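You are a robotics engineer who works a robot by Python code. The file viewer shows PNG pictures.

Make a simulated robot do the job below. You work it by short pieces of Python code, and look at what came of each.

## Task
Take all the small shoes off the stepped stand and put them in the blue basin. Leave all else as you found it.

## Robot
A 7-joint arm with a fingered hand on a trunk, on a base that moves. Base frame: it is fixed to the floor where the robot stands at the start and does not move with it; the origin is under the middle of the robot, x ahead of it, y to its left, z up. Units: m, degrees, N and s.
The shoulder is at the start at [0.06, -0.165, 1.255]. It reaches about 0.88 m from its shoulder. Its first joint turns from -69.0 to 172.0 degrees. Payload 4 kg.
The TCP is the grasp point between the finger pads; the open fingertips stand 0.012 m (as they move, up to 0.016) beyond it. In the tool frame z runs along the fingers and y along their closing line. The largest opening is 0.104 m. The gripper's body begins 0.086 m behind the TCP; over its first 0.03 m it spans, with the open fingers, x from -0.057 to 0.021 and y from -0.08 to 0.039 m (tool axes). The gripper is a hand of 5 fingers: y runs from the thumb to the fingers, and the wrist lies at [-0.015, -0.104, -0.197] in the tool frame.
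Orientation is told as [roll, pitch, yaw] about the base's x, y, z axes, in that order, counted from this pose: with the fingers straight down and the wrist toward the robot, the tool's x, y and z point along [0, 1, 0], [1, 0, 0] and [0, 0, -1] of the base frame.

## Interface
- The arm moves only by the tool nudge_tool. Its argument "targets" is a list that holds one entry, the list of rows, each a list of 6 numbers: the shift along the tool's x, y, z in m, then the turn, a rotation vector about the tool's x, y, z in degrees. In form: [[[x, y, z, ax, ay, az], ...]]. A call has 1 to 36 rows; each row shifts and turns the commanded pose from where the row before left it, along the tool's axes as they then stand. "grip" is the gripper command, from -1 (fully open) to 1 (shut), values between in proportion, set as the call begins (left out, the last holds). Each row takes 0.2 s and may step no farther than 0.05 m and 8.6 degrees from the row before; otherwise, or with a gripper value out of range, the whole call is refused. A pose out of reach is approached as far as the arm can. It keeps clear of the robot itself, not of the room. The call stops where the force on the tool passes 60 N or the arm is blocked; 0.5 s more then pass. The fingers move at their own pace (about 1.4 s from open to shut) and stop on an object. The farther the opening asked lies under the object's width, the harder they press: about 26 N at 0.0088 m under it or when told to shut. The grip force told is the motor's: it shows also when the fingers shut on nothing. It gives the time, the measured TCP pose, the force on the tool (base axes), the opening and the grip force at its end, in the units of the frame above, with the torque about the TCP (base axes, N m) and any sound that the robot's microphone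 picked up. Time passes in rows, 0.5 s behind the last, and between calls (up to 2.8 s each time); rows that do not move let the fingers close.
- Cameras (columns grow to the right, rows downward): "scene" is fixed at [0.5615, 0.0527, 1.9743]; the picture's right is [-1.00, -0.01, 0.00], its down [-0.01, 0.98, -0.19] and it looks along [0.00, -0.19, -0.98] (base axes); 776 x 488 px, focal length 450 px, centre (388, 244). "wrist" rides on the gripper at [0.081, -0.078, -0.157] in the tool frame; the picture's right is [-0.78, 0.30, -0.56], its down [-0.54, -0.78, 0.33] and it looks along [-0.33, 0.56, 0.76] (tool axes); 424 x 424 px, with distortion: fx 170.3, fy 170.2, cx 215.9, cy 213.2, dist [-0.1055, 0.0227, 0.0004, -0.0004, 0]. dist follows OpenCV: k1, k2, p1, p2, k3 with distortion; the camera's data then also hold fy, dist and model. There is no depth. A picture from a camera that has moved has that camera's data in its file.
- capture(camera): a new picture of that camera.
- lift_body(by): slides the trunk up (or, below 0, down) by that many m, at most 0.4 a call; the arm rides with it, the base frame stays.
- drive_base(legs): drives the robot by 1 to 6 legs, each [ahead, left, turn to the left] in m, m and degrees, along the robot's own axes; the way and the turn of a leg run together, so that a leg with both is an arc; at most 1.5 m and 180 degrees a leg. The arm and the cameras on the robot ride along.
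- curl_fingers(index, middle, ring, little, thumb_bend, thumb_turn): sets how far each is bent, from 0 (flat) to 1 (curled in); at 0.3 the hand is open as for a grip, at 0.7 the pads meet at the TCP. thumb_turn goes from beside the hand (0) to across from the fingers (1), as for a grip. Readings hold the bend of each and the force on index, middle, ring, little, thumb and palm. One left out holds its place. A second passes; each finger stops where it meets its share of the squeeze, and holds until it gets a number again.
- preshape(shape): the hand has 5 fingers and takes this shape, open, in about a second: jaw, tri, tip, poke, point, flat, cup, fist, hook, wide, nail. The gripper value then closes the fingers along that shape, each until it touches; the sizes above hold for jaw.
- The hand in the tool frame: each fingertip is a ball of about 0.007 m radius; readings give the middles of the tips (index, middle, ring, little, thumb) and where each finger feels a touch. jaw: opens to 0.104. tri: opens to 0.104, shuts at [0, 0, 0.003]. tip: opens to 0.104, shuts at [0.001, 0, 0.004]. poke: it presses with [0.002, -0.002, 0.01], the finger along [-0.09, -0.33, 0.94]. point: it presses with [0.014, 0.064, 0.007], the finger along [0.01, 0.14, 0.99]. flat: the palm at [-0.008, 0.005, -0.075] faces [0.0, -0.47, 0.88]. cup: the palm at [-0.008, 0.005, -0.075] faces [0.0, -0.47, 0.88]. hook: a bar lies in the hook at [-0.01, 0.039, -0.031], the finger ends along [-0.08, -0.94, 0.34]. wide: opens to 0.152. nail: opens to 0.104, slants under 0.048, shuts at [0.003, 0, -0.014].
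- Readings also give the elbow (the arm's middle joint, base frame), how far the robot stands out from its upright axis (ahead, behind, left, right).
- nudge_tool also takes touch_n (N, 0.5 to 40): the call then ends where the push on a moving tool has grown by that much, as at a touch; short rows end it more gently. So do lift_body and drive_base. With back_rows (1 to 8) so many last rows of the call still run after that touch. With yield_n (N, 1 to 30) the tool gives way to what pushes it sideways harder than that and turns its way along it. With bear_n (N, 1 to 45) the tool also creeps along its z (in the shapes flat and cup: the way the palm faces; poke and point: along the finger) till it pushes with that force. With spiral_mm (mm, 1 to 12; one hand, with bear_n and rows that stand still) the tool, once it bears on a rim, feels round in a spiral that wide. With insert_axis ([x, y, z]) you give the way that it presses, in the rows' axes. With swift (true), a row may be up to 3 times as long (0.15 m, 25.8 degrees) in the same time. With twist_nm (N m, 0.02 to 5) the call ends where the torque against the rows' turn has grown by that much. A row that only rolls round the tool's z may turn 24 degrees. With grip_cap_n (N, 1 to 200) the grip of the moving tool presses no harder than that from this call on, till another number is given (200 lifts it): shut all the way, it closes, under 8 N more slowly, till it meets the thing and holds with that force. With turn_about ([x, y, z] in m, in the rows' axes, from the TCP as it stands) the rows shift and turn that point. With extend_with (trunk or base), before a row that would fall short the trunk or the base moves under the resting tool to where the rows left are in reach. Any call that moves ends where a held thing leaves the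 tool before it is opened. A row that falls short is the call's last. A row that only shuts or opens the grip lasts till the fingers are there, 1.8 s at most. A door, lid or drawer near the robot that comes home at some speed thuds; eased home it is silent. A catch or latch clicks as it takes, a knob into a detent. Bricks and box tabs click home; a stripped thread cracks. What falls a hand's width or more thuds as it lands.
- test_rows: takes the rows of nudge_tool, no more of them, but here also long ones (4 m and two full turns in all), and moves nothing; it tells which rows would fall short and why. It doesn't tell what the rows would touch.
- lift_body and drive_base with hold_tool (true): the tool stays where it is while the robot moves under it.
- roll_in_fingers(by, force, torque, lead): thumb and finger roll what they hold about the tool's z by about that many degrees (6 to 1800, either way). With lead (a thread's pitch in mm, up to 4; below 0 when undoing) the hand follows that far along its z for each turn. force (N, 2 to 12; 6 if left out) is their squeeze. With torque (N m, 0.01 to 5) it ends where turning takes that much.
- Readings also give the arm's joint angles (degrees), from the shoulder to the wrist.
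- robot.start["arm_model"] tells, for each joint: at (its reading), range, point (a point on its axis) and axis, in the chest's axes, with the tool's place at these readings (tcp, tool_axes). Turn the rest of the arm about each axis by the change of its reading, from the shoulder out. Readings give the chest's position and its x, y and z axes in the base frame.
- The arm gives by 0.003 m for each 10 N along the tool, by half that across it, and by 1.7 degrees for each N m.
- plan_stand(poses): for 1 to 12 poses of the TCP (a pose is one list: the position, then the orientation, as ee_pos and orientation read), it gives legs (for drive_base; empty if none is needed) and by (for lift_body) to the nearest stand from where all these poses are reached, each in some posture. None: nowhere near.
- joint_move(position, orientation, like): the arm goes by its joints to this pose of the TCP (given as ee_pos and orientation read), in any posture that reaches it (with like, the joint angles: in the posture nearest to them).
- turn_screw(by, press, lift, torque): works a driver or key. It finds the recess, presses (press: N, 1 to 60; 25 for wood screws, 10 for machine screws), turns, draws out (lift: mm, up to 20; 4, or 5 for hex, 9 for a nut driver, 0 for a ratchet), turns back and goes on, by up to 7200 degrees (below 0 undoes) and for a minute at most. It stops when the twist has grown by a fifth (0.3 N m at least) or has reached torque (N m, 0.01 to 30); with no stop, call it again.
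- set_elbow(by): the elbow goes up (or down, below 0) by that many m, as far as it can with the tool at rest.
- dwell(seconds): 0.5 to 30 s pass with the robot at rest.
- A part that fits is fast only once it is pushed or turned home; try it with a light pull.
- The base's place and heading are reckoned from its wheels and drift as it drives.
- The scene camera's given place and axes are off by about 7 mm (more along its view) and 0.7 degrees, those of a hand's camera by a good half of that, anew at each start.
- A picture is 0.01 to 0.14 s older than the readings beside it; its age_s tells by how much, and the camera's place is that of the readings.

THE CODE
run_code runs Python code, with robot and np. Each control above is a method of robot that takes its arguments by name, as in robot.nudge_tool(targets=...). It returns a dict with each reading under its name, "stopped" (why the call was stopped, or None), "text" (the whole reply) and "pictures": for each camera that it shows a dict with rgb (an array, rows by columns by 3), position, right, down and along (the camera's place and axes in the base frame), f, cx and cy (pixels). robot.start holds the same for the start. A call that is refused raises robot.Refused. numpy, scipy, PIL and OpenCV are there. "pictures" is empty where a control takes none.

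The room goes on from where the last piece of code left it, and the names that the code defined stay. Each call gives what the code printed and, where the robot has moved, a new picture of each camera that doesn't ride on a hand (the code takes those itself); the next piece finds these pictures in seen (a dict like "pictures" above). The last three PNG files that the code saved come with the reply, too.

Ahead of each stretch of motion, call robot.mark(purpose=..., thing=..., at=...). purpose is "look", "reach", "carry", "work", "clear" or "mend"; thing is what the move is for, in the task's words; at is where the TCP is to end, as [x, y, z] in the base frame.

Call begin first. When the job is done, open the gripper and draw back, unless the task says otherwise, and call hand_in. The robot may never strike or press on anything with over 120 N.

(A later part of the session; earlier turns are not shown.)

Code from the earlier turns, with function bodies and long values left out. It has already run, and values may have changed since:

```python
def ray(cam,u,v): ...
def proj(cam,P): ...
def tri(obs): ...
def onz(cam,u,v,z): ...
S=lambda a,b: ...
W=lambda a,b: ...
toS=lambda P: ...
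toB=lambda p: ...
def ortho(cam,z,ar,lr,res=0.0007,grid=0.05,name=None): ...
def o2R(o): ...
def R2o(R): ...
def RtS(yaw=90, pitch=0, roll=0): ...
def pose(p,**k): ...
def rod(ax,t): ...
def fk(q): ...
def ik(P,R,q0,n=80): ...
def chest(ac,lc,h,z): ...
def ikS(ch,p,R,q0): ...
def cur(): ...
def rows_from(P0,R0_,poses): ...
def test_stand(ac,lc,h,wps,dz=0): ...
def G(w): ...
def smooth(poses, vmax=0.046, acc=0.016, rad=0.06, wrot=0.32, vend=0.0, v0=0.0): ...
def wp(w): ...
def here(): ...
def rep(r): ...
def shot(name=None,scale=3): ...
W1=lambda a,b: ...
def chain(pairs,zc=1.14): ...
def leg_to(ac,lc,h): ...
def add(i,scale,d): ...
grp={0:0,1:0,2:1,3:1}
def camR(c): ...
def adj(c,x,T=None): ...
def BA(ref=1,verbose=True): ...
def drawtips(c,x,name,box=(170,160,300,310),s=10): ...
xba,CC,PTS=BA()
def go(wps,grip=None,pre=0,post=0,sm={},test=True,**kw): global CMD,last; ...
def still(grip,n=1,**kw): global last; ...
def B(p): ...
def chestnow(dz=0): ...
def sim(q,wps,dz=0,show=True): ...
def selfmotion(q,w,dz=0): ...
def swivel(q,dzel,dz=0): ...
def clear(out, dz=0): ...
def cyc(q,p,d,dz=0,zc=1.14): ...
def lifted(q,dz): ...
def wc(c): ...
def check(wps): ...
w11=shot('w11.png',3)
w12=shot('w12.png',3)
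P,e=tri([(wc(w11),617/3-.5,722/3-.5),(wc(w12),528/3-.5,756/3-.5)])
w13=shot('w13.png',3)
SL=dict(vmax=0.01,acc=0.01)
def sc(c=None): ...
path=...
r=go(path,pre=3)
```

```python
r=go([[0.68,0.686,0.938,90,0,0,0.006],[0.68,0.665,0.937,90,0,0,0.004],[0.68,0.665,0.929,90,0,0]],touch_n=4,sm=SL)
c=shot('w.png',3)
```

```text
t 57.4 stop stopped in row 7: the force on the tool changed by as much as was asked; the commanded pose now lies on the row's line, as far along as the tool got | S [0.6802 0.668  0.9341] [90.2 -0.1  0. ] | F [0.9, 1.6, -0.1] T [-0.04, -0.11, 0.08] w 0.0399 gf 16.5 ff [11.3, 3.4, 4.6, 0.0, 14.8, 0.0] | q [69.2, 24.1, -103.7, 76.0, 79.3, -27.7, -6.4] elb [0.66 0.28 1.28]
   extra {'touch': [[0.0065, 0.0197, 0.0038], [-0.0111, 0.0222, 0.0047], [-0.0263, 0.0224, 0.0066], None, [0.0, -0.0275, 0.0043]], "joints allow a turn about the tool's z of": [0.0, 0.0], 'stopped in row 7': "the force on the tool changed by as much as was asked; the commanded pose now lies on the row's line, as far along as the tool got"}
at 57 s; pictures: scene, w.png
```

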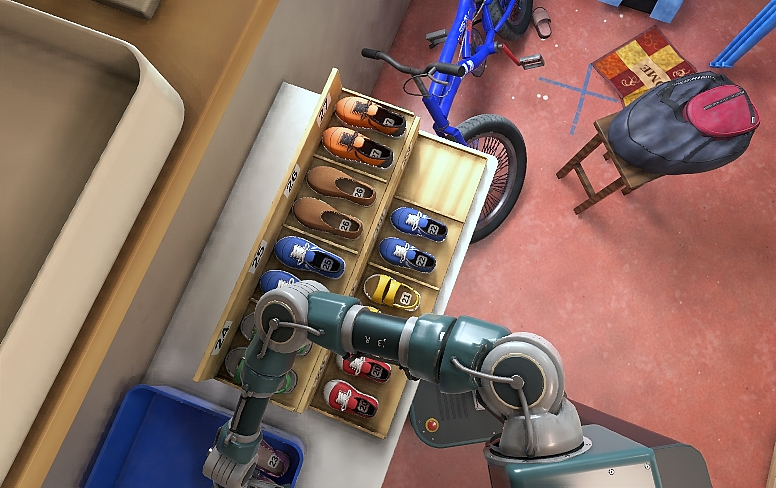

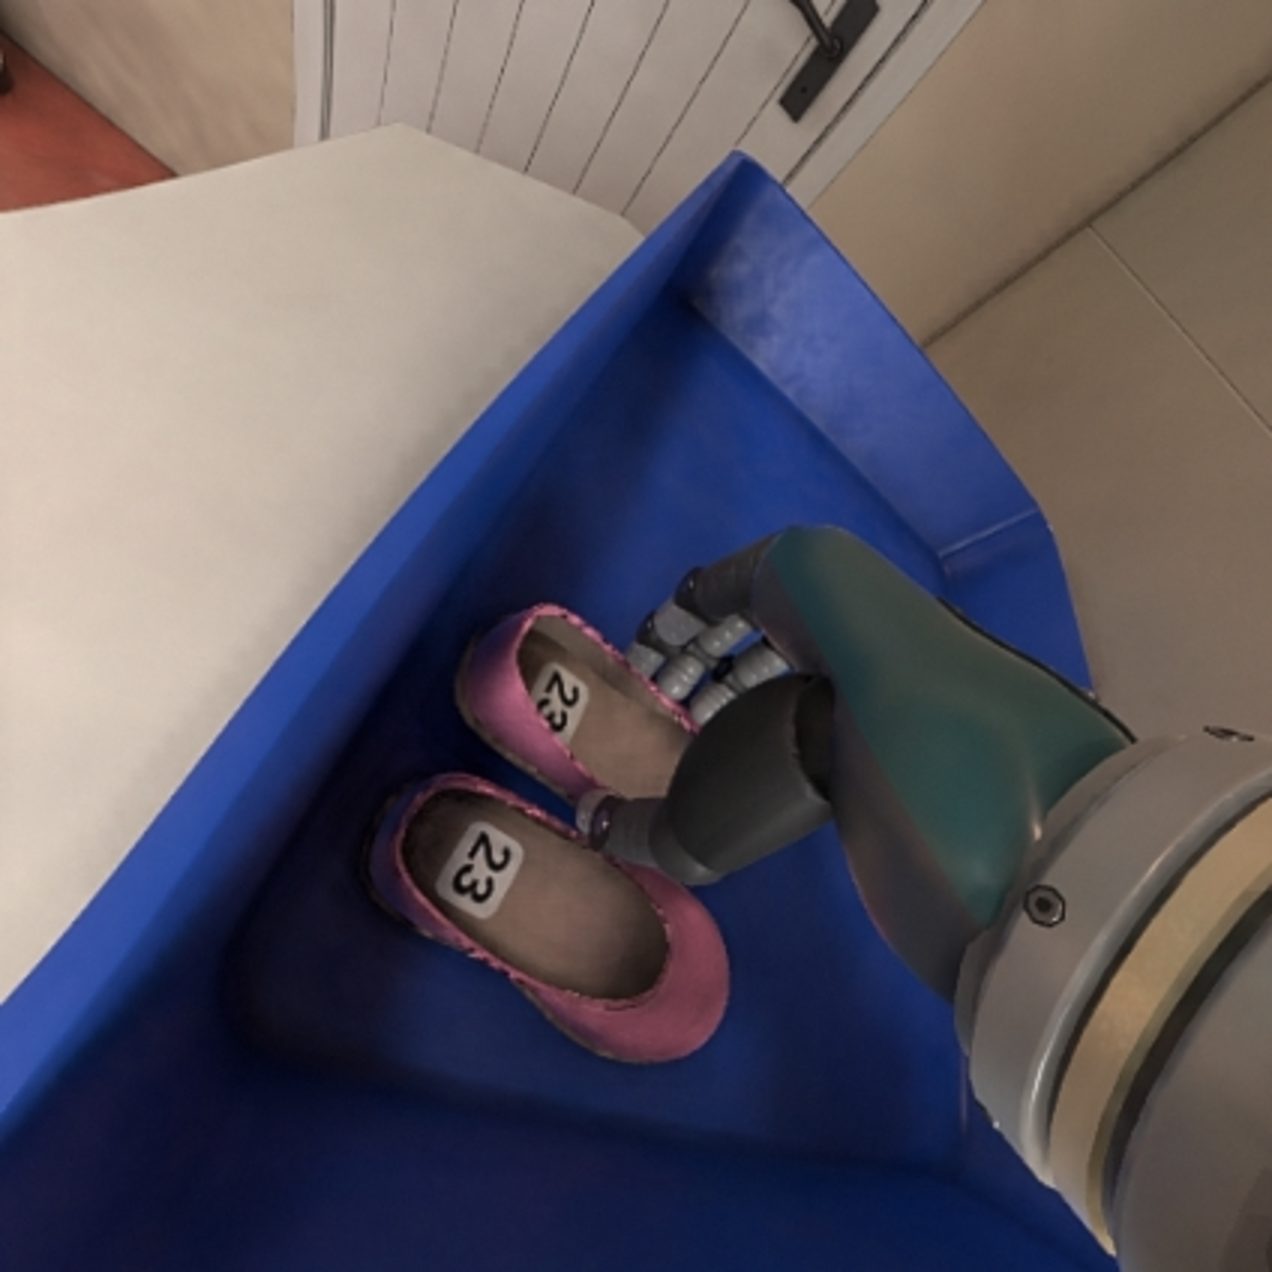

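```python
robot.mark(purpose='clear',thing='right pink shoe (size 23)',at=B([0.68,0.668,1.0]))
r=still(G(0.058))
robot.mark(purpose='reach',thing='left orange shoe (size 27)',at=B([0.716,-0.101,1.04]))
p,_=here()
path=[[p[0],p[1]+0.002,1.14,90,0,0,0.08],[0.716,-0.101,1.14,90,0,0,0.05],[0.716,-0.101,1.095,90,0,0]]
o=check(path)
r=go(path)
c=shot('w.png',3)
a1=ortho(wc(c),1.015,(0.62,0.83),(-0.25,0.05),res=0.0003,grid=0.02,name='o2.png')
```

```text
t 58.9 stop None | S [0.68   0.6679 0.934 ] [90.   0.1 -0.1] | F [-0.3, 0.8, -0.5] T [0.03, -0.02, 0.01] w 0.0604 gf 0.0 ff [0.0, 0.0, 0.0, 0.0, 0.0, 0.1] | q [69.2, 24.1, -103.6, 75.9, 79.6, -27.9, -6.4] elb [0.66 0.28 1.28]
   extra {'mean force': [0.22, 0.63, 0.19], "joints allow a turn about the tool's z of": [0.0, 0.0]}
  sim err 0.0 clear 0.115 lim [80. 36. 35. 26. 27. 25. 55.] q [  90.  103. -112.   55.  137.  -88. -117.] elb [ 0.45 -0.08  1.39] elbmax 1.39
t 64.8 stop None | S [ 0.7126 -0.1016  1.0958] [90.1 -0.  -0.1] | F [-0.9, 0.4, -0.5] T [0.02, -0.05, 0.01] w 0.0582 gf 0.0 ff [0.0, 0.0, 0.0, 0.1, 0.0, 0.0] | q [80.7, 104.3, -104.8, 59.1, 139.4, -85.3, -116.3] elb [ 0.44 -0.08  1.4 ]
   extra {"joints allow a turn about the tool's z of": [90.0, -70.0]}
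at 65 s; pictures: scene, w.png, o2.png
```

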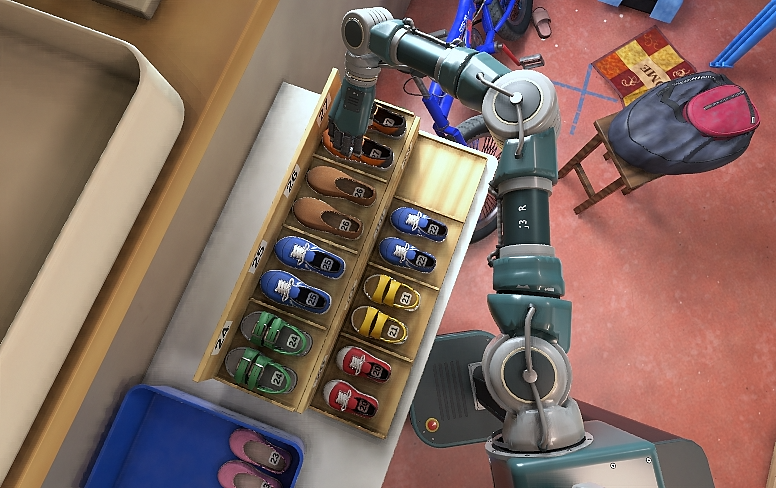

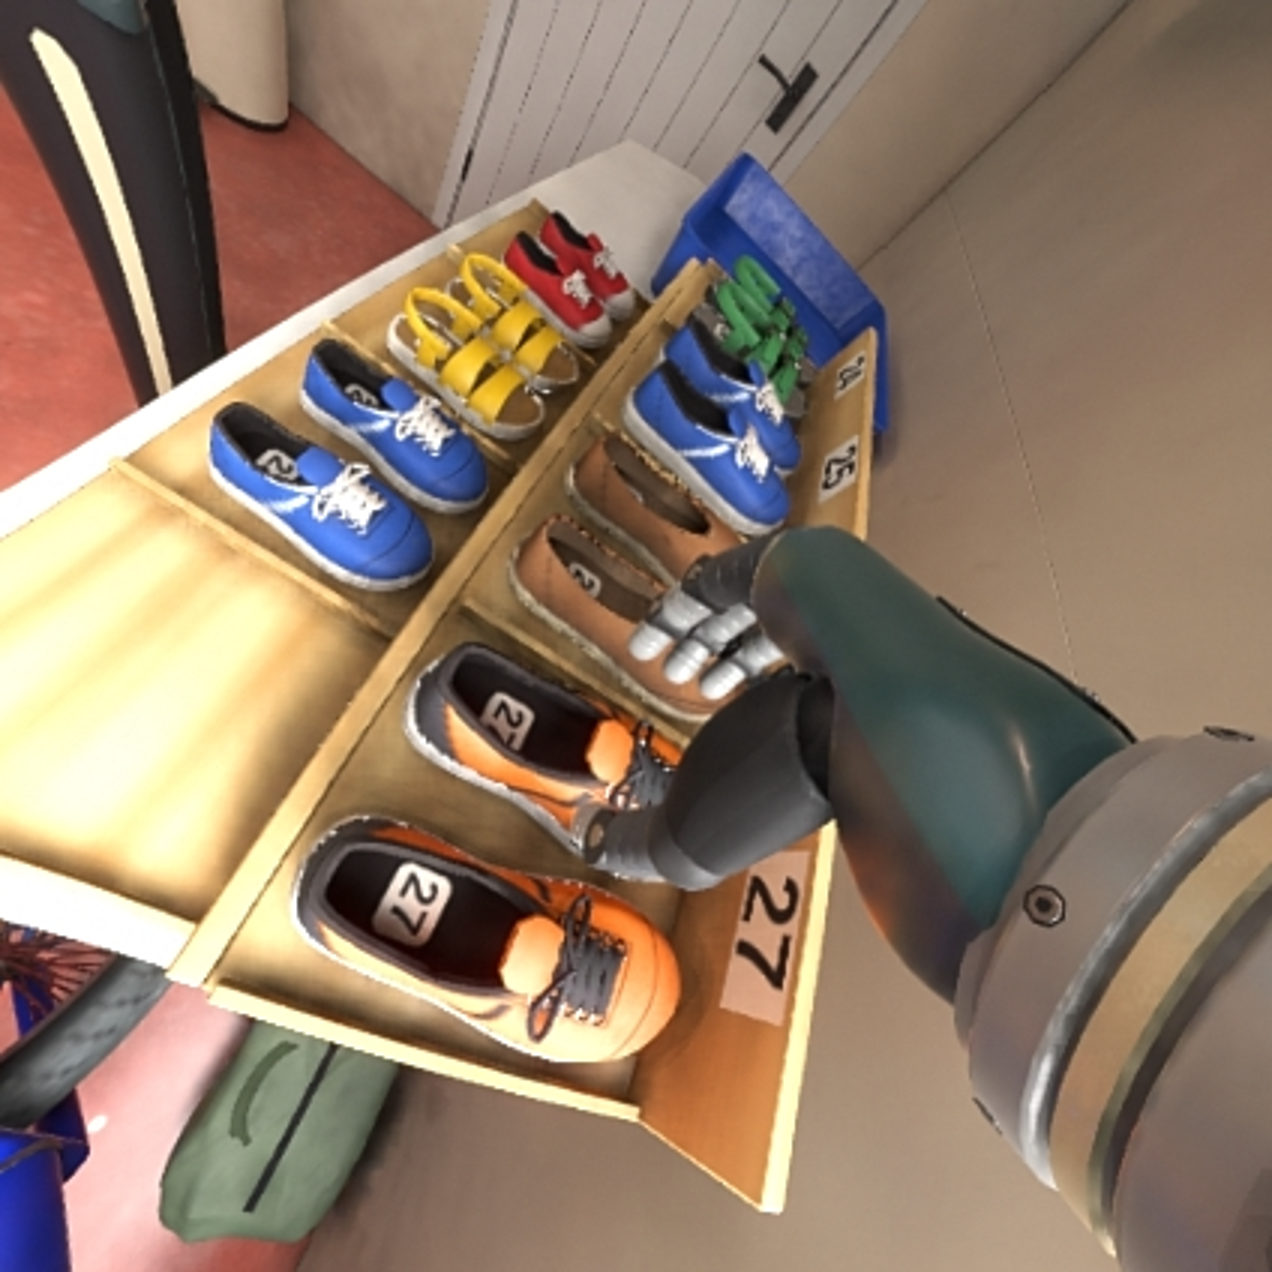

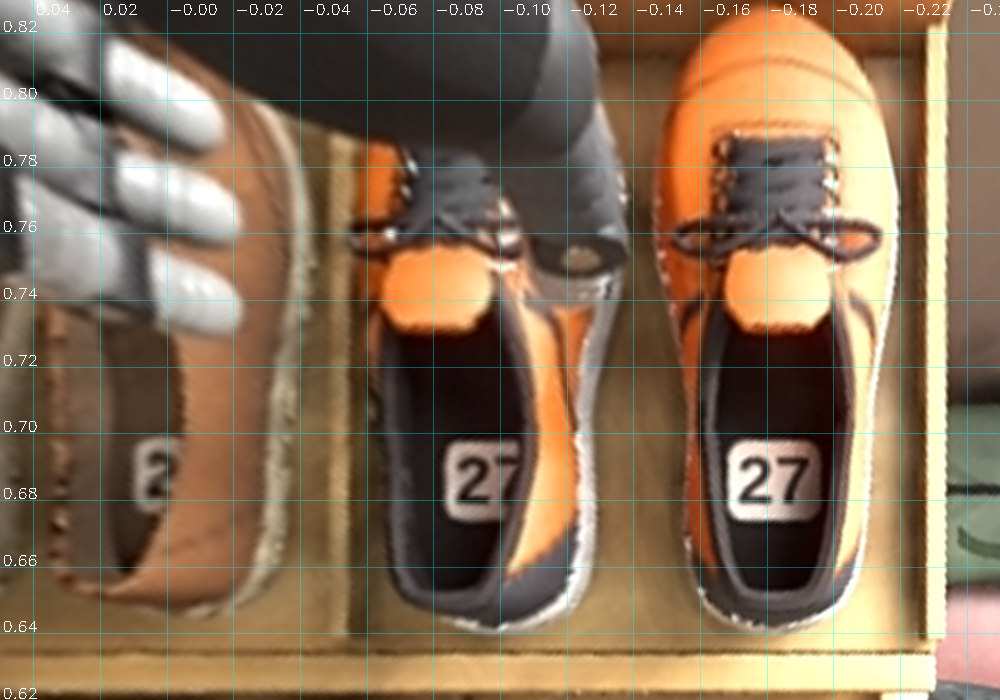

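```python
r=go([[0.719,-0.102,1.039,90,0,0]],grip=G(0.069),touch_n=5,sm=SL)
if not r['stopped']:
    r=still(1,n=3,grip_cap_n=18);print(r['fingertips'])
c=shot('w.png',3)
```

```text
t 67.6 stop None | S [ 0.7179 -0.1029  1.0408] [89.9  0.  -0.1] | F [-0.3, 0.2, 0.3] T [0.02, -0.03, 0.02] w 0.0685 gf 0.1 ff [0.0, 0.0, 0.0, 0.1, 0.0, 0.0] | q [79.9, 98.3, -118.3, 52.9, 150.5, -79.8, -125.3] elb [ 0.48 -0.07  1.39]
   extra {"joints allow a turn about the tool's z of": [110.0, -60.0]}
t 69.6 stop None | S [ 0.7156 -0.102   1.0393] [89.9  0.  -0. ] | F [0.1, -0.3, -0.1] T [0.05, 0.0, -0.03] w 0.0445 gf 18.0 ff [8.7, 5.0, 1.9, 0.0, 15.9, 0.0] | q [79.9, 98.5, -118.3, 53.2, 150.5, -79.7, -125.3] elb [ 0.47 -0.07  1.39]
   extra {'mean force': [-0.01, 0.06, 0.0], 'touch': [[0.0074, 0.026, 0.0064], [-0.0117, 0.0268, 0.0042], [-0.0284, 0.0288, 0.0017], None, [0.0, -0.0236, 0.0025]], "joints allow a turn about the tool's z of": [110.0, -60.0]}
[[0.0054, 0.0287, 0.0038], [-0.011, 0.0319, 0.0036], [-0.0284, 0.034, 0.0005], [-0.0424, 0.04, -0.0116], [0.0003, -0.0285, 0.0027]]
at 70 s; pictures: scene, w.png
```

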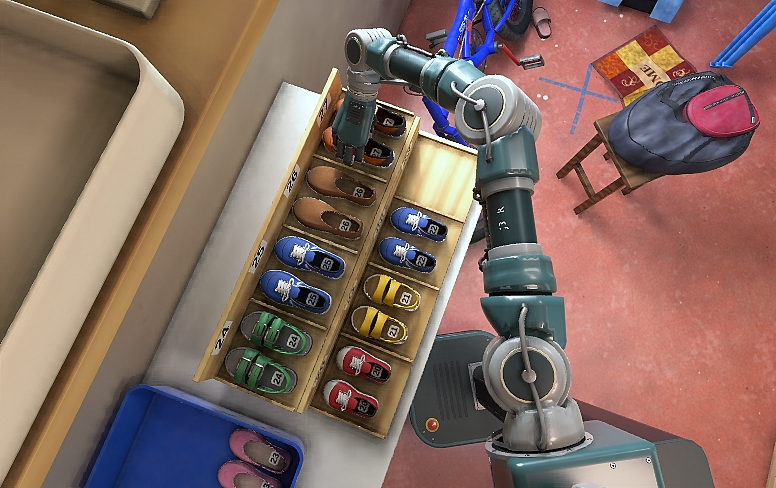

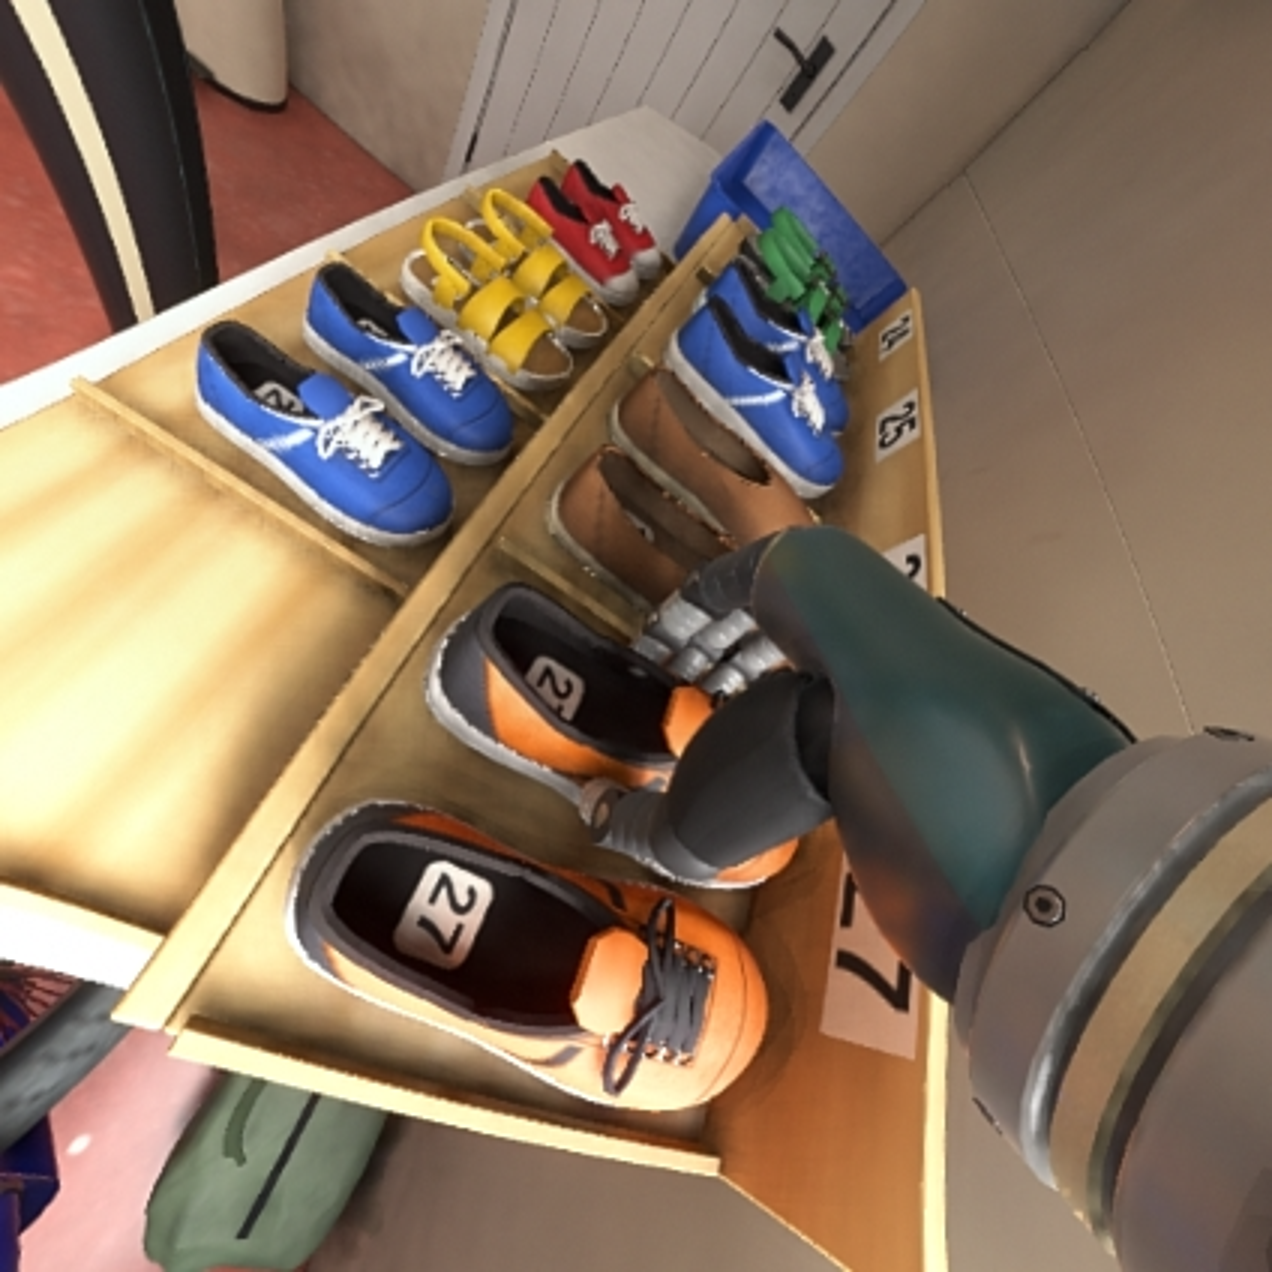

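```python
robot.mark(purpose='carry',thing='left orange shoe (size 27) to the blue basin',at=B([0.686,0.736,0.947]))
path=[[0.705,-0.102,1.15,90,0,0,0.07],[0.67,0.3,1.15,90,0,0,0.15],[0.688,0.74,1.15,90,0,0,0.1],[0.688,0.74,0.99,90,0,0]]
o=check(path)
r=go(path)
c=shot('w.png',3)
a1=ortho(wc(c),0.925,(0.56,0.85),(0.53,0.85),res=0.0004,grid=0.02,name='o2.png')
```

```text
sim err 0.0 clear 0.153 lim [89. 33. 33. 21. 17. 27. 49.] q [ 68.  15. -89.  66.  79. -41. -11.] elb [0.64 0.33 1.26] elbmax 1.41
t 75.8 stop None | S [0.686  0.7386 0.9881] [89.9  0.1 -0.1] | F [-0.3, -0.4, -0.7] T [0.01, 0.05, 0.02] w 0.042 gf 17.7 ff [9.4, 5.0, 1.1, 0.0, 15.1, 0.0] | q [68.3, 15.4, -90.1, 67.5, 78.7, -40.2, -10.1] elb [0.64 0.33 1.27]
   extra {'touch': [[0.008, 0.0251, 0.0061], [-0.012, 0.0268, 0.0052], [-0.0283, 0.0274, 0.0031], None, [0.001, -0.0241, 0.0025]], "joints allow a turn about the tool's z of": [130.0, -50.0]}
at 76 s; pictures: scene, w.png, o2.png
```

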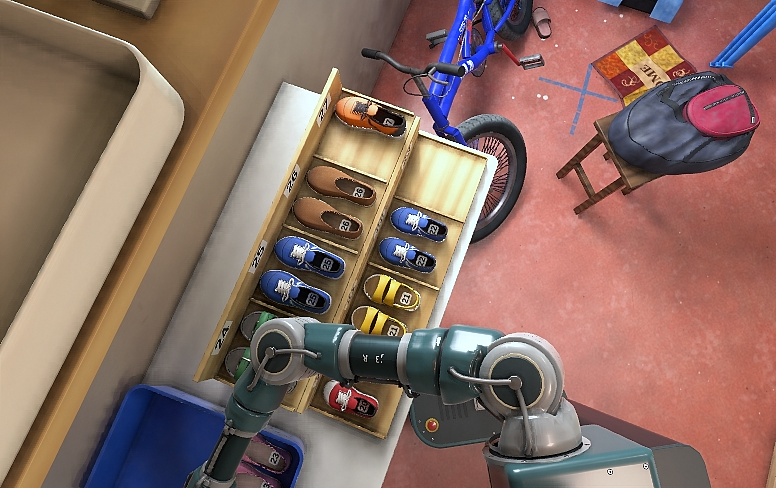

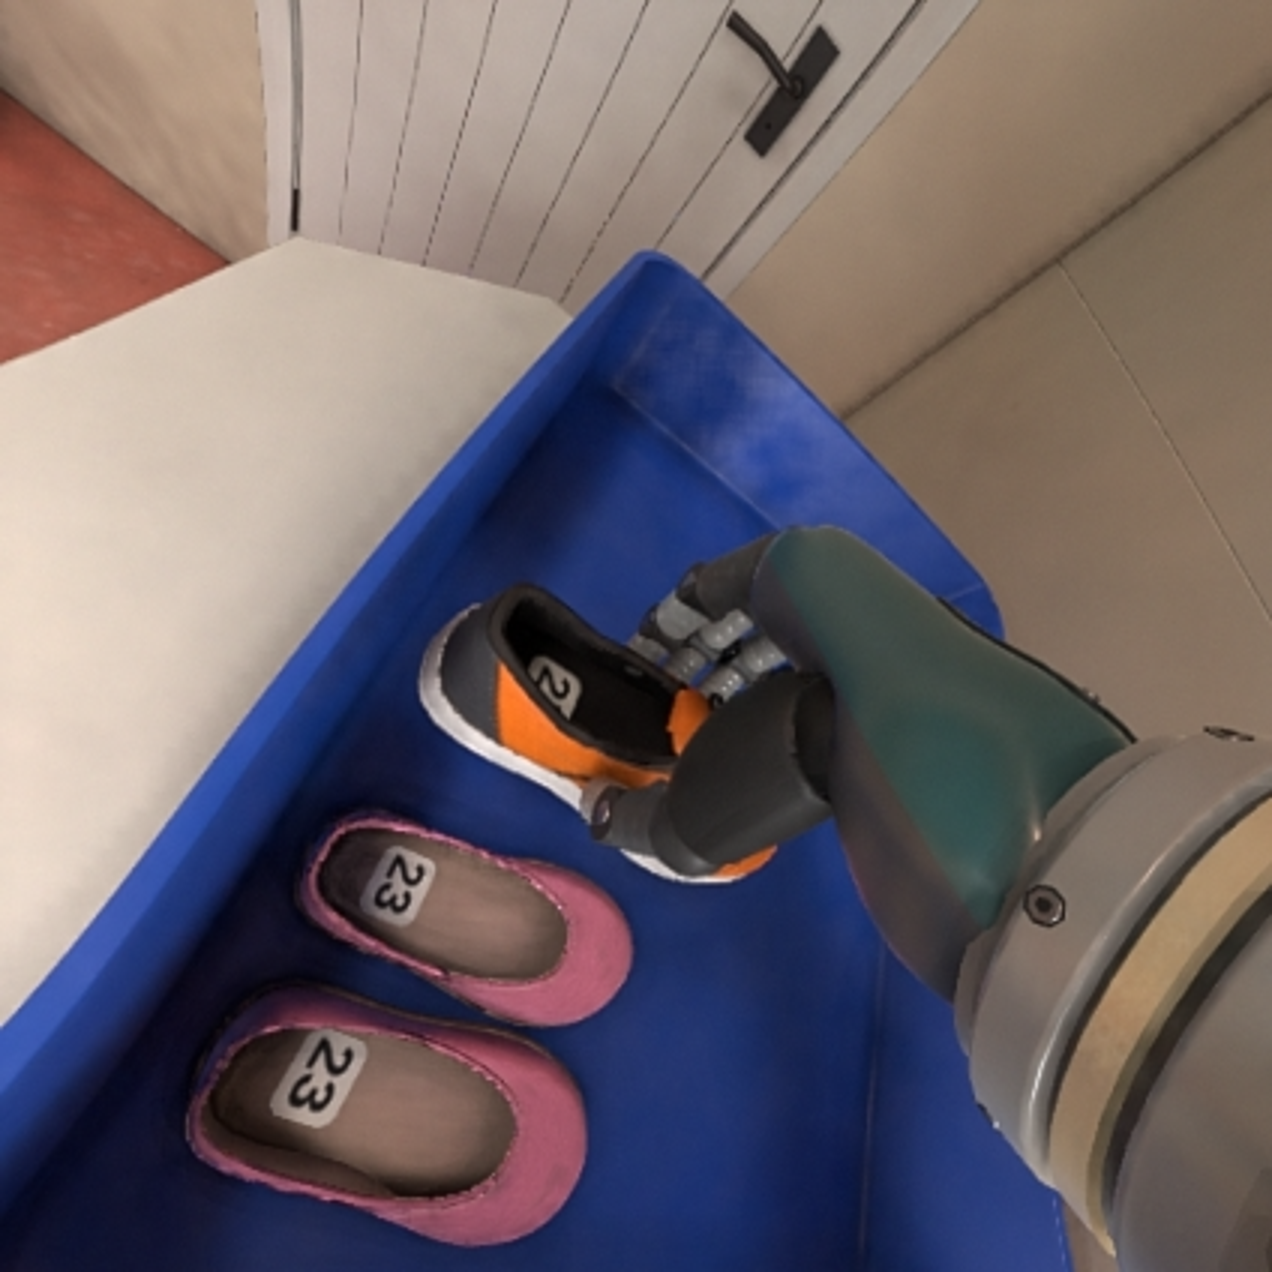

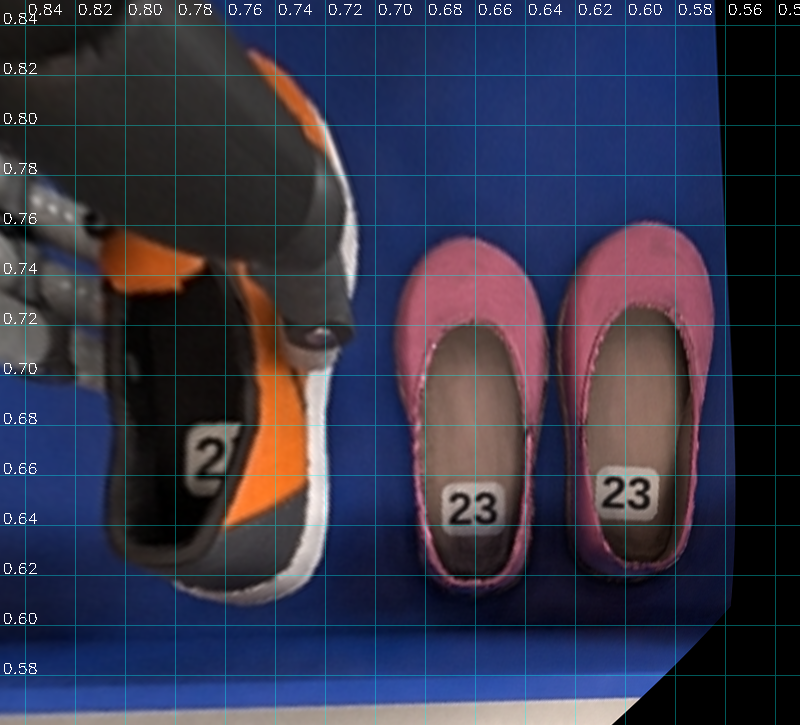

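```python
r=go([[0.688,0.732,0.94,90,0,0]],touch_n=4,sm=SL)
c=shot('w0.png',2)
p,_=here()
assert p[2]<0.96
robot.mark(purpose='clear',thing='left orange shoe (size 27)',at=B([p[0],p[1],1.02]))
r=still(G(0.062))
robot.mark(purpose='reach',thing='right orange shoe (size 27)',at=B([0.718,-0.183,1.039]))
path=[[p[0],p[1]+0.002,1.14,90,0,0,0.08],[0.718,-0.183,1.14,90,-20,0,0.05],[0.718,-0.183,1.095,90,-20,0]]
o=check(path+[[0.718,-0.183,1.039,90,-20,0]])
r=go(path)
c=shot('w.png',2)
a1=ortho(wc(c),1.015,(0.62,0.83),(-0.25,0.05),res=0.0004,grid=0.02,name='o2.png')
```

```text
t 78.6 stop stopped in row 6: the force on the tool changed by as much as was asked; the commanded pose now lies on the row's line, as far along as the tool got | S [0.6859 0.7313 0.9432] [90.2 -0.1  0.1] | F [0.1, 0.8, 0.6] T [0.09, -0.13, 0.03] w 0.0422 gf 18.0 ff [8.3, 6.1, 2.8, 0.1, 15.1, 0.1] | q [63.6, 14.4, -89.8, 63.0, 78.6, -36.7, -14.8] elb [0.63 0.33 1.24]
   extra {'touch': [[0.0064, 0.0249, 0.0064], [-0.0115, 0.0279, 0.0046], [-0.0277, 0.0273, 0.0018], None, [-0.0007, -0.023, 0.0035]], "joints allow a turn about the tool's z of": [0.0, -40.0], 'stopped in row 6': "the force on the tool changed by as much as was asked; the commanded pose now lies on the row's line, as far along as the tool got"}
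t 80.1 stop None | S [0.6878 0.7317 0.943 ] [89.9  0.  -0.1] | F [0.1, -0.2, 0.6] T [-0.01, -0.02, -0.01] w 0.0656 gf 0.0 ff [0.1, 0.1, 0.1, 0.1, 0.1, 0.1] | q [63.7, 14.3, -89.8, 62.8, 78.8, -36.9, -14.9] elb [0.63 0.33 1.24]
   extra {'mean force': [-0.08, 0.42, 0.21], "joints allow a turn about the tool's z of": [0.0, -40.0]}
  sim err 0.0 clear 0.13 lim [52. 28.  0. 21.  8. 28. 24.] q [ 118.  104. -147.   34.  151.  -84. -148.] elb [ 0.45 -0.07  1.34] elbmax 1.42
t 86.8 stop None | S [ 0.7116 -0.1832  1.0979] [ 89.7 -19.8  -0.2] | F [0.3, -0.4, 0.2] T [-0.03, 0.0, -0.05] w 0.0655 gf 0.1 ff [0.0, 0.0, 0.1, 0.1, 0.0, 0.0] | q [96.4, 110.7, -113.4, 49.0, 140.7, -84.4, -137.2] elb [ 0.41 -0.09  1.37]
   extra {"joints allow a turn about the tool's z of": [130.0, -50.0]}
at 87 s; pictures: scene, w0.png, w.png, o2.png
```

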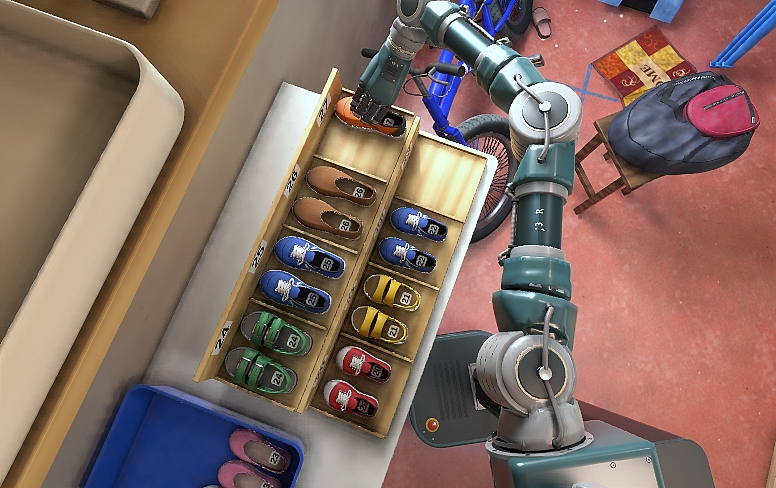

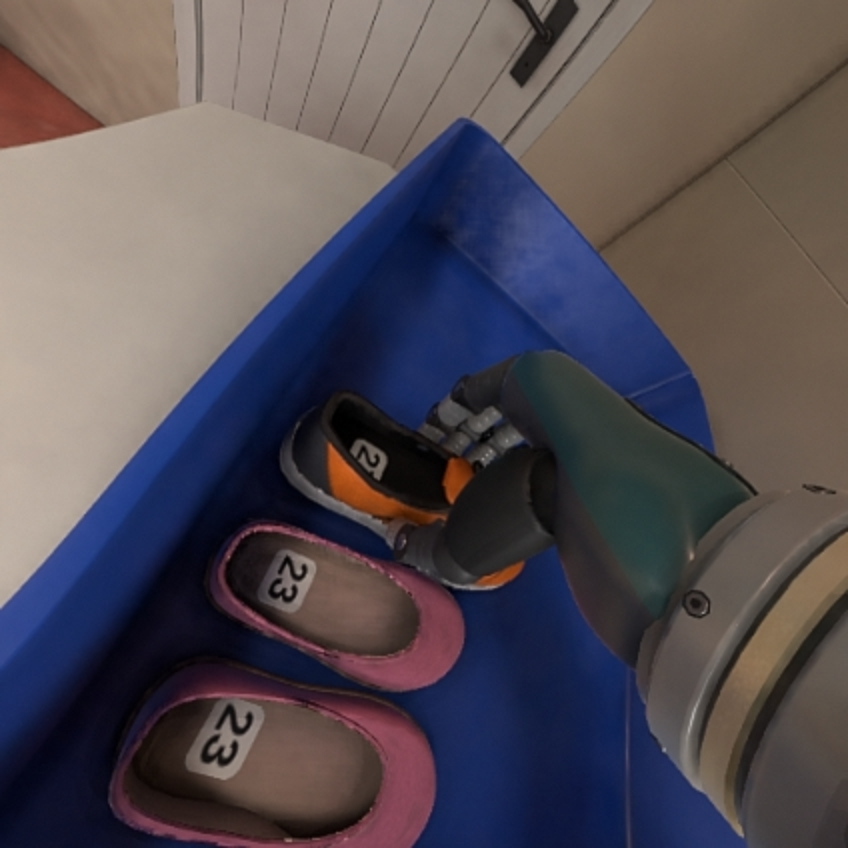

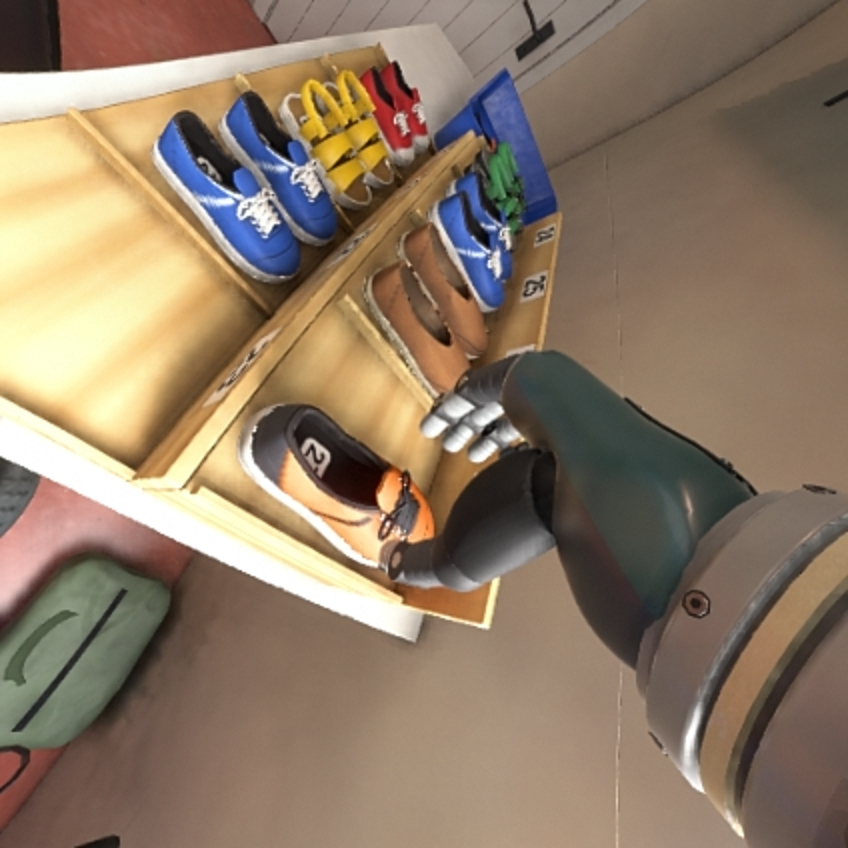

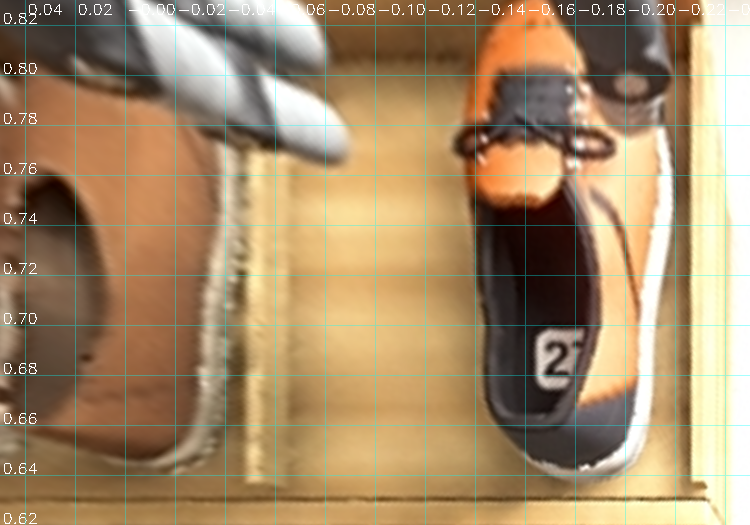

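```python
r=go([[0.718,-0.183,1.038,90,-20,0]],grip=G(0.07),touch_n=5,sm=SL)
if not r['stopped']:
    r=still(1,n=3,grip_cap_n=18);print(r['fingertips'])
c=shot('w.png',2)
```

```text
(resync [-0.0061  0.002   0.0029] )
t 90.5 stop None | S [ 0.7189 -0.183   1.0367] [ 90.2 -19.9   0.1] | F [-0.4, -0.1, 0.5] T [0.01, -0.02, 0.0] w 0.073 gf 0.0 ff [0.0, 0.0, 0.0, 0.1, 0.0, 0.0] | q [121.2, 108.6, -136.9, 39.4, 137.3, -84.5, -142.7] elb [ 0.43 -0.08  1.33]
   extra {"joints allow a turn about the tool's z of": [130.0, -40.0]}
t 92.8 stop None | S [ 0.7187 -0.183   1.037 ] [ 90.2 -20.    0.3] | F [0.0, 0.0, 0.9] T [-0.01, -0.05, 0.03] w 0.0441 gf 18.6 ff [9.7, 4.5, 2.1, 0.1, 16.2, 0.0] | q [121.3, 108.6, -136.9, 39.4, 137.3, -84.5, -142.7] elb [ 0.43 -0.08  1.33]
   extra {'mean force': [-0.02, 0.02, 0.3], 'touch': [[0.006, 0.0249, 0.0038], [-0.0119, 0.027, 0.0048], [-0.0254, 0.0264, 0.0042], None, [-0.0004, -0.025, 0.0041]], "joints allow a turn about the tool's z of": [130.0, -40.0]}
[[0.0054, 0.0287, 0.004], [-0.0113, 0.0323, 0.0039], [-0.0267, 0.03, -0.0005], [-0.0431, 0.028, -0.012], [-0.0007, -0.0305, 0.0029]]
at 93 s; pictures: scene, w.png
```

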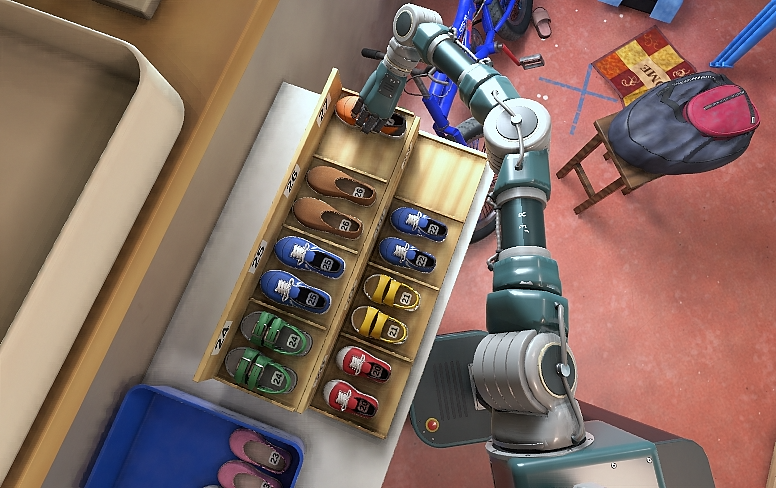

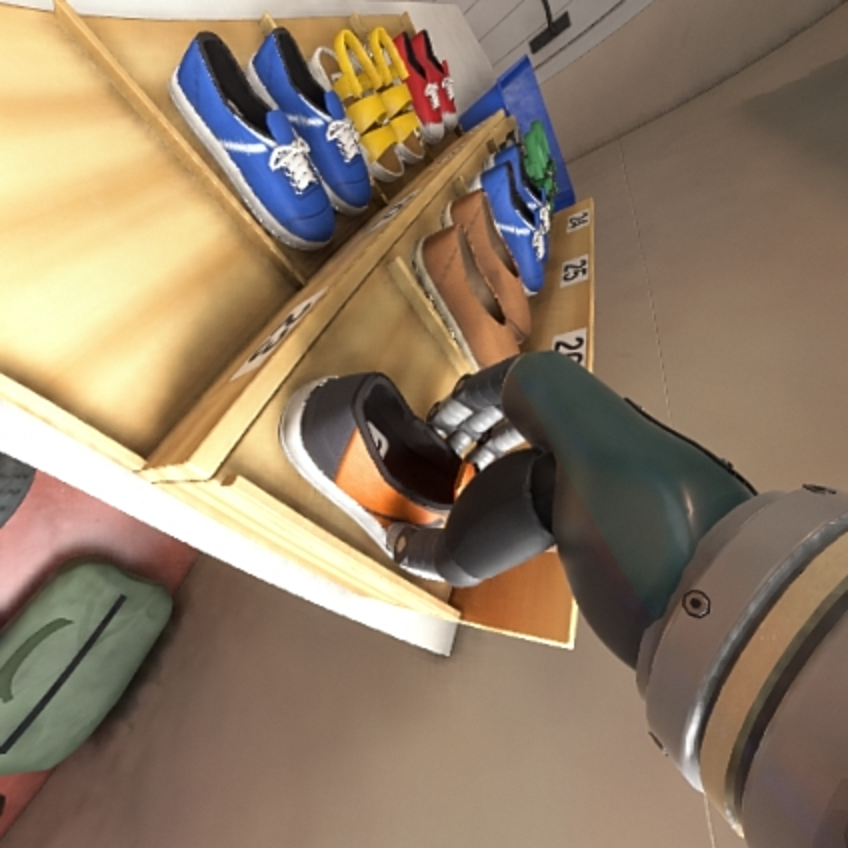

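```python
robot.mark(purpose='carry',thing='right orange shoe (size 27) to the blue basin',at=B([0.69,0.806,0.942]))
path=[[0.705,-0.175,1.15,90,-20,0,0.07],[0.70,0.3,1.15,90,-20,0,0.15],[0.69,0.812,1.15,90,-20,0,0.1],[0.69,0.812,1.0,90,-20,0]]
o=check(path)
r=go(path)
c=shot('w.png',2)
a1=ortho(wc(c),0.925,(0.56,0.85),(0.6,0.95),res=0.0004,grid=0.02,name='o2.png')
```

```text
sim err 0.0 clear 0.182 lim [54. 23. 17. 13. 28. 28. 31.] q [ 72.   2. -98.  60.  52. -38.   8.] elb [0.62 0.4  1.28] elbmax 1.39
t 99.6 stop None | S [0.6918 0.8133 0.9991] [ 90.  -20.1  -0.1] | F [0.5, -1.0, -1.4] T [0.0, 0.03, -0.01] w 0.0431 gf 18.1 ff [10.0, 4.1, 0.6, 0.0, 14.6, 0.1] | q [73.6, 2.4, -100.8, 61.1, 52.4, -37.2, 11.3] elb [0.62 0.4  1.29]
   extra {'touch': [[0.0059, 0.0248, 0.0039], [-0.0112, 0.0276, 0.0047], [-0.0257, 0.0238, 0.0033], None, [-0.0002, -0.0239, 0.0031]], "joints allow a turn about the tool's z of": [90.0, -50.0]}
at 100 s; pictures: scene, w.png, o2.png
```

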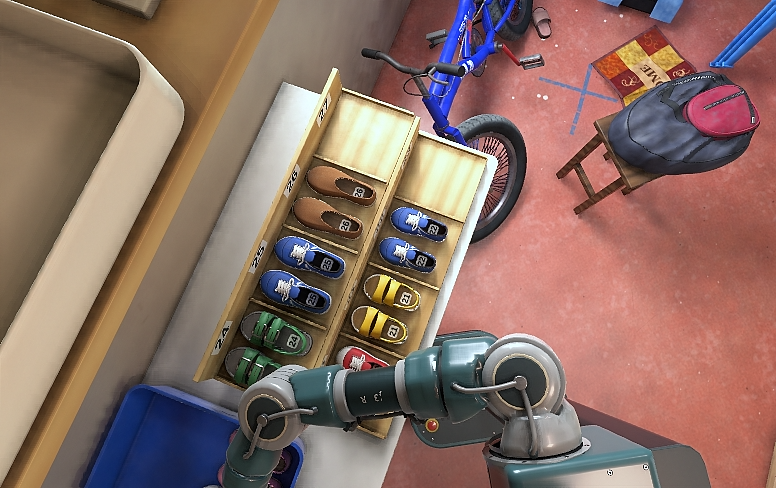

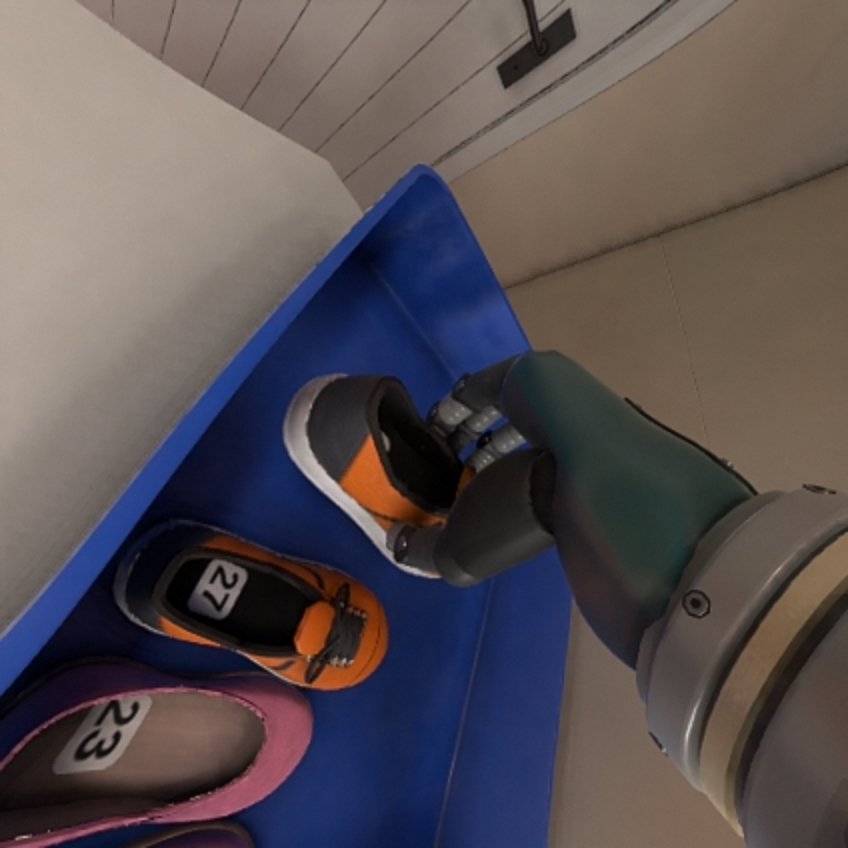

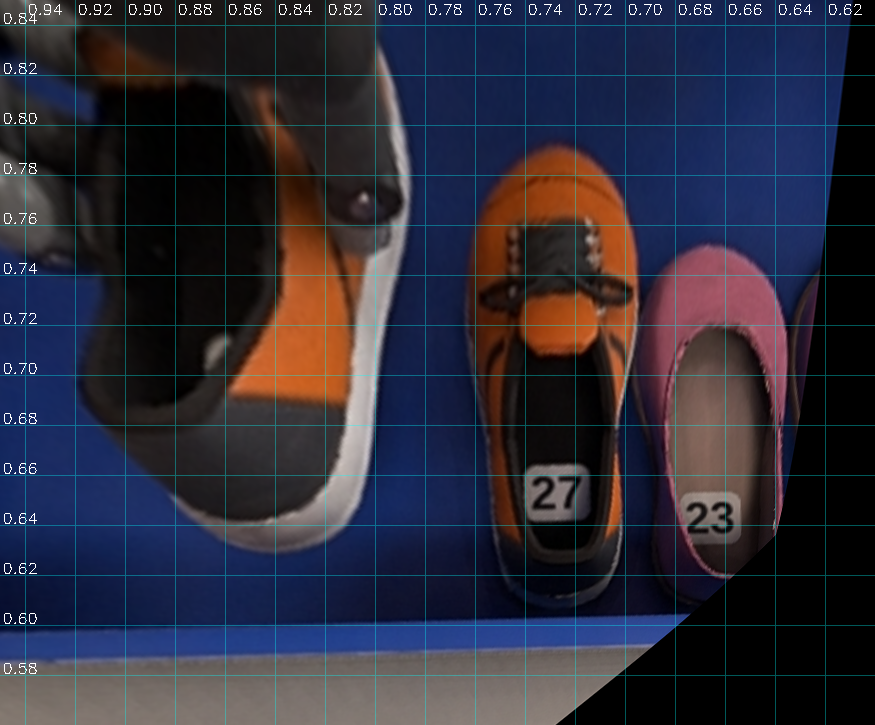

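```python
r=go([[0.689,0.802,0.935,90,-20,0]],touch_n=4,sm=SL)
c=shot('w0.png',2)
p,_=here()
assert p[2]<0.955
robot.mark(purpose='clear',thing='right orange shoe (size 27)',at=B([p[0],p[1],1.02]))
r=still(G(0.06))
robot.mark(purpose='reach',thing='left blue shoe (size 22)',at=B([0.53,0.072,0.947]))
path=[[p[0],p[1]+0.002,1.125,90,-20,0,0.08],[0.64,0.35,1.125,90,0,0,0.15],[0.53,0.072,1.11,90,0,0,0.08],[0.53,0.072,1.0,90,0,0]]
o=check(path+[[0.53,0.072,0.947,90,0,0]])
r=go(path)
c=shot('w.png',2)
a1=ortho(wc(c),0.927,(0.43,0.63),(-0.07,0.22),res=0.0004,grid=0.02,name='o2.png')
```

```text
t 103.0 stop stopped in row 7: the force on the tool changed by as much as was asked; the commanded pose now lies on the row's line, as far along as the tool got | S [0.6916 0.8032 0.9368] [ 90.  -20.3  -0.2] | F [-1.3, 0.6, 0.4] T [-0.08, -0.01, 0.02] w 0.0437 gf 18.1 ff [9.6, 5.2, 1.3, 0.1, 15.9, 0.0] | q [67.9, 0.7, -102.8, 54.5, 48.9, -31.4, 11.5] elb [0.6  0.41 1.26]
   extra {'touch': [[0.0067, 0.0249, 0.0041], [-0.0108, 0.0269, 0.004], [-0.0261, 0.0246, 0.0026], None, [0.0002, -0.0248, 0.0042]], "joints allow a turn about the tool's z of": [90.0, 0.0], 'stopped in row 7': "the force on the tool changed by as much as was asked; the commanded pose now lies on the row's line, as far along as the tool got"}
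t 104.5 stop None | S [0.6932 0.8031 0.9386] [ 90.  -20.1  -0.2] | F [-0.4, 0.7, -0.3] T [-0.02, 0.01, 0.02] w 0.0604 gf 0.0 ff [0.1, 0.0, 0.1, 0.0, 0.7, 0.0] | q [67.8, 0.9, -102.7, 54.6, 49.0, -31.3, 11.4] elb [0.6  0.41 1.26]
   extra {'mean force': [-0.11, 0.72, 0.27], 'touch': [None, None, None, None, [-0.0007, -0.0471, -0.004]], "joints allow a turn about the tool's z of": [90.0, 0.0]}
  sim err 0.0 clear 0.118 lim [72. 11.  8. 11. 43. 51. 68.] q [  98.  128. -139.  107.  117.  -50. -104.] elb [ 0.3  -0.09  1.35] elbmax 1.41
t 110.5 stop None | S [0.5318 0.071  1.0003] [89.9  0.1  0.2] | F [-0.2, 0.2, 0.3] T [-0.05, 0.01, -0.01] w 0.0615 gf 0.1 ff [0.1, 0.0, 0.1, 0.1, 0.0, 0.0] | q [91.7, 131.0, -127.6, 114.6, 116.6, -54.2, -97.3] elb [ 0.28 -0.09  1.38]
   extra {"joints allow a turn about the tool's z of": [50.0, -150.0]}
at 111 s; pictures: scene, w0.png, w.png, o2.png
```

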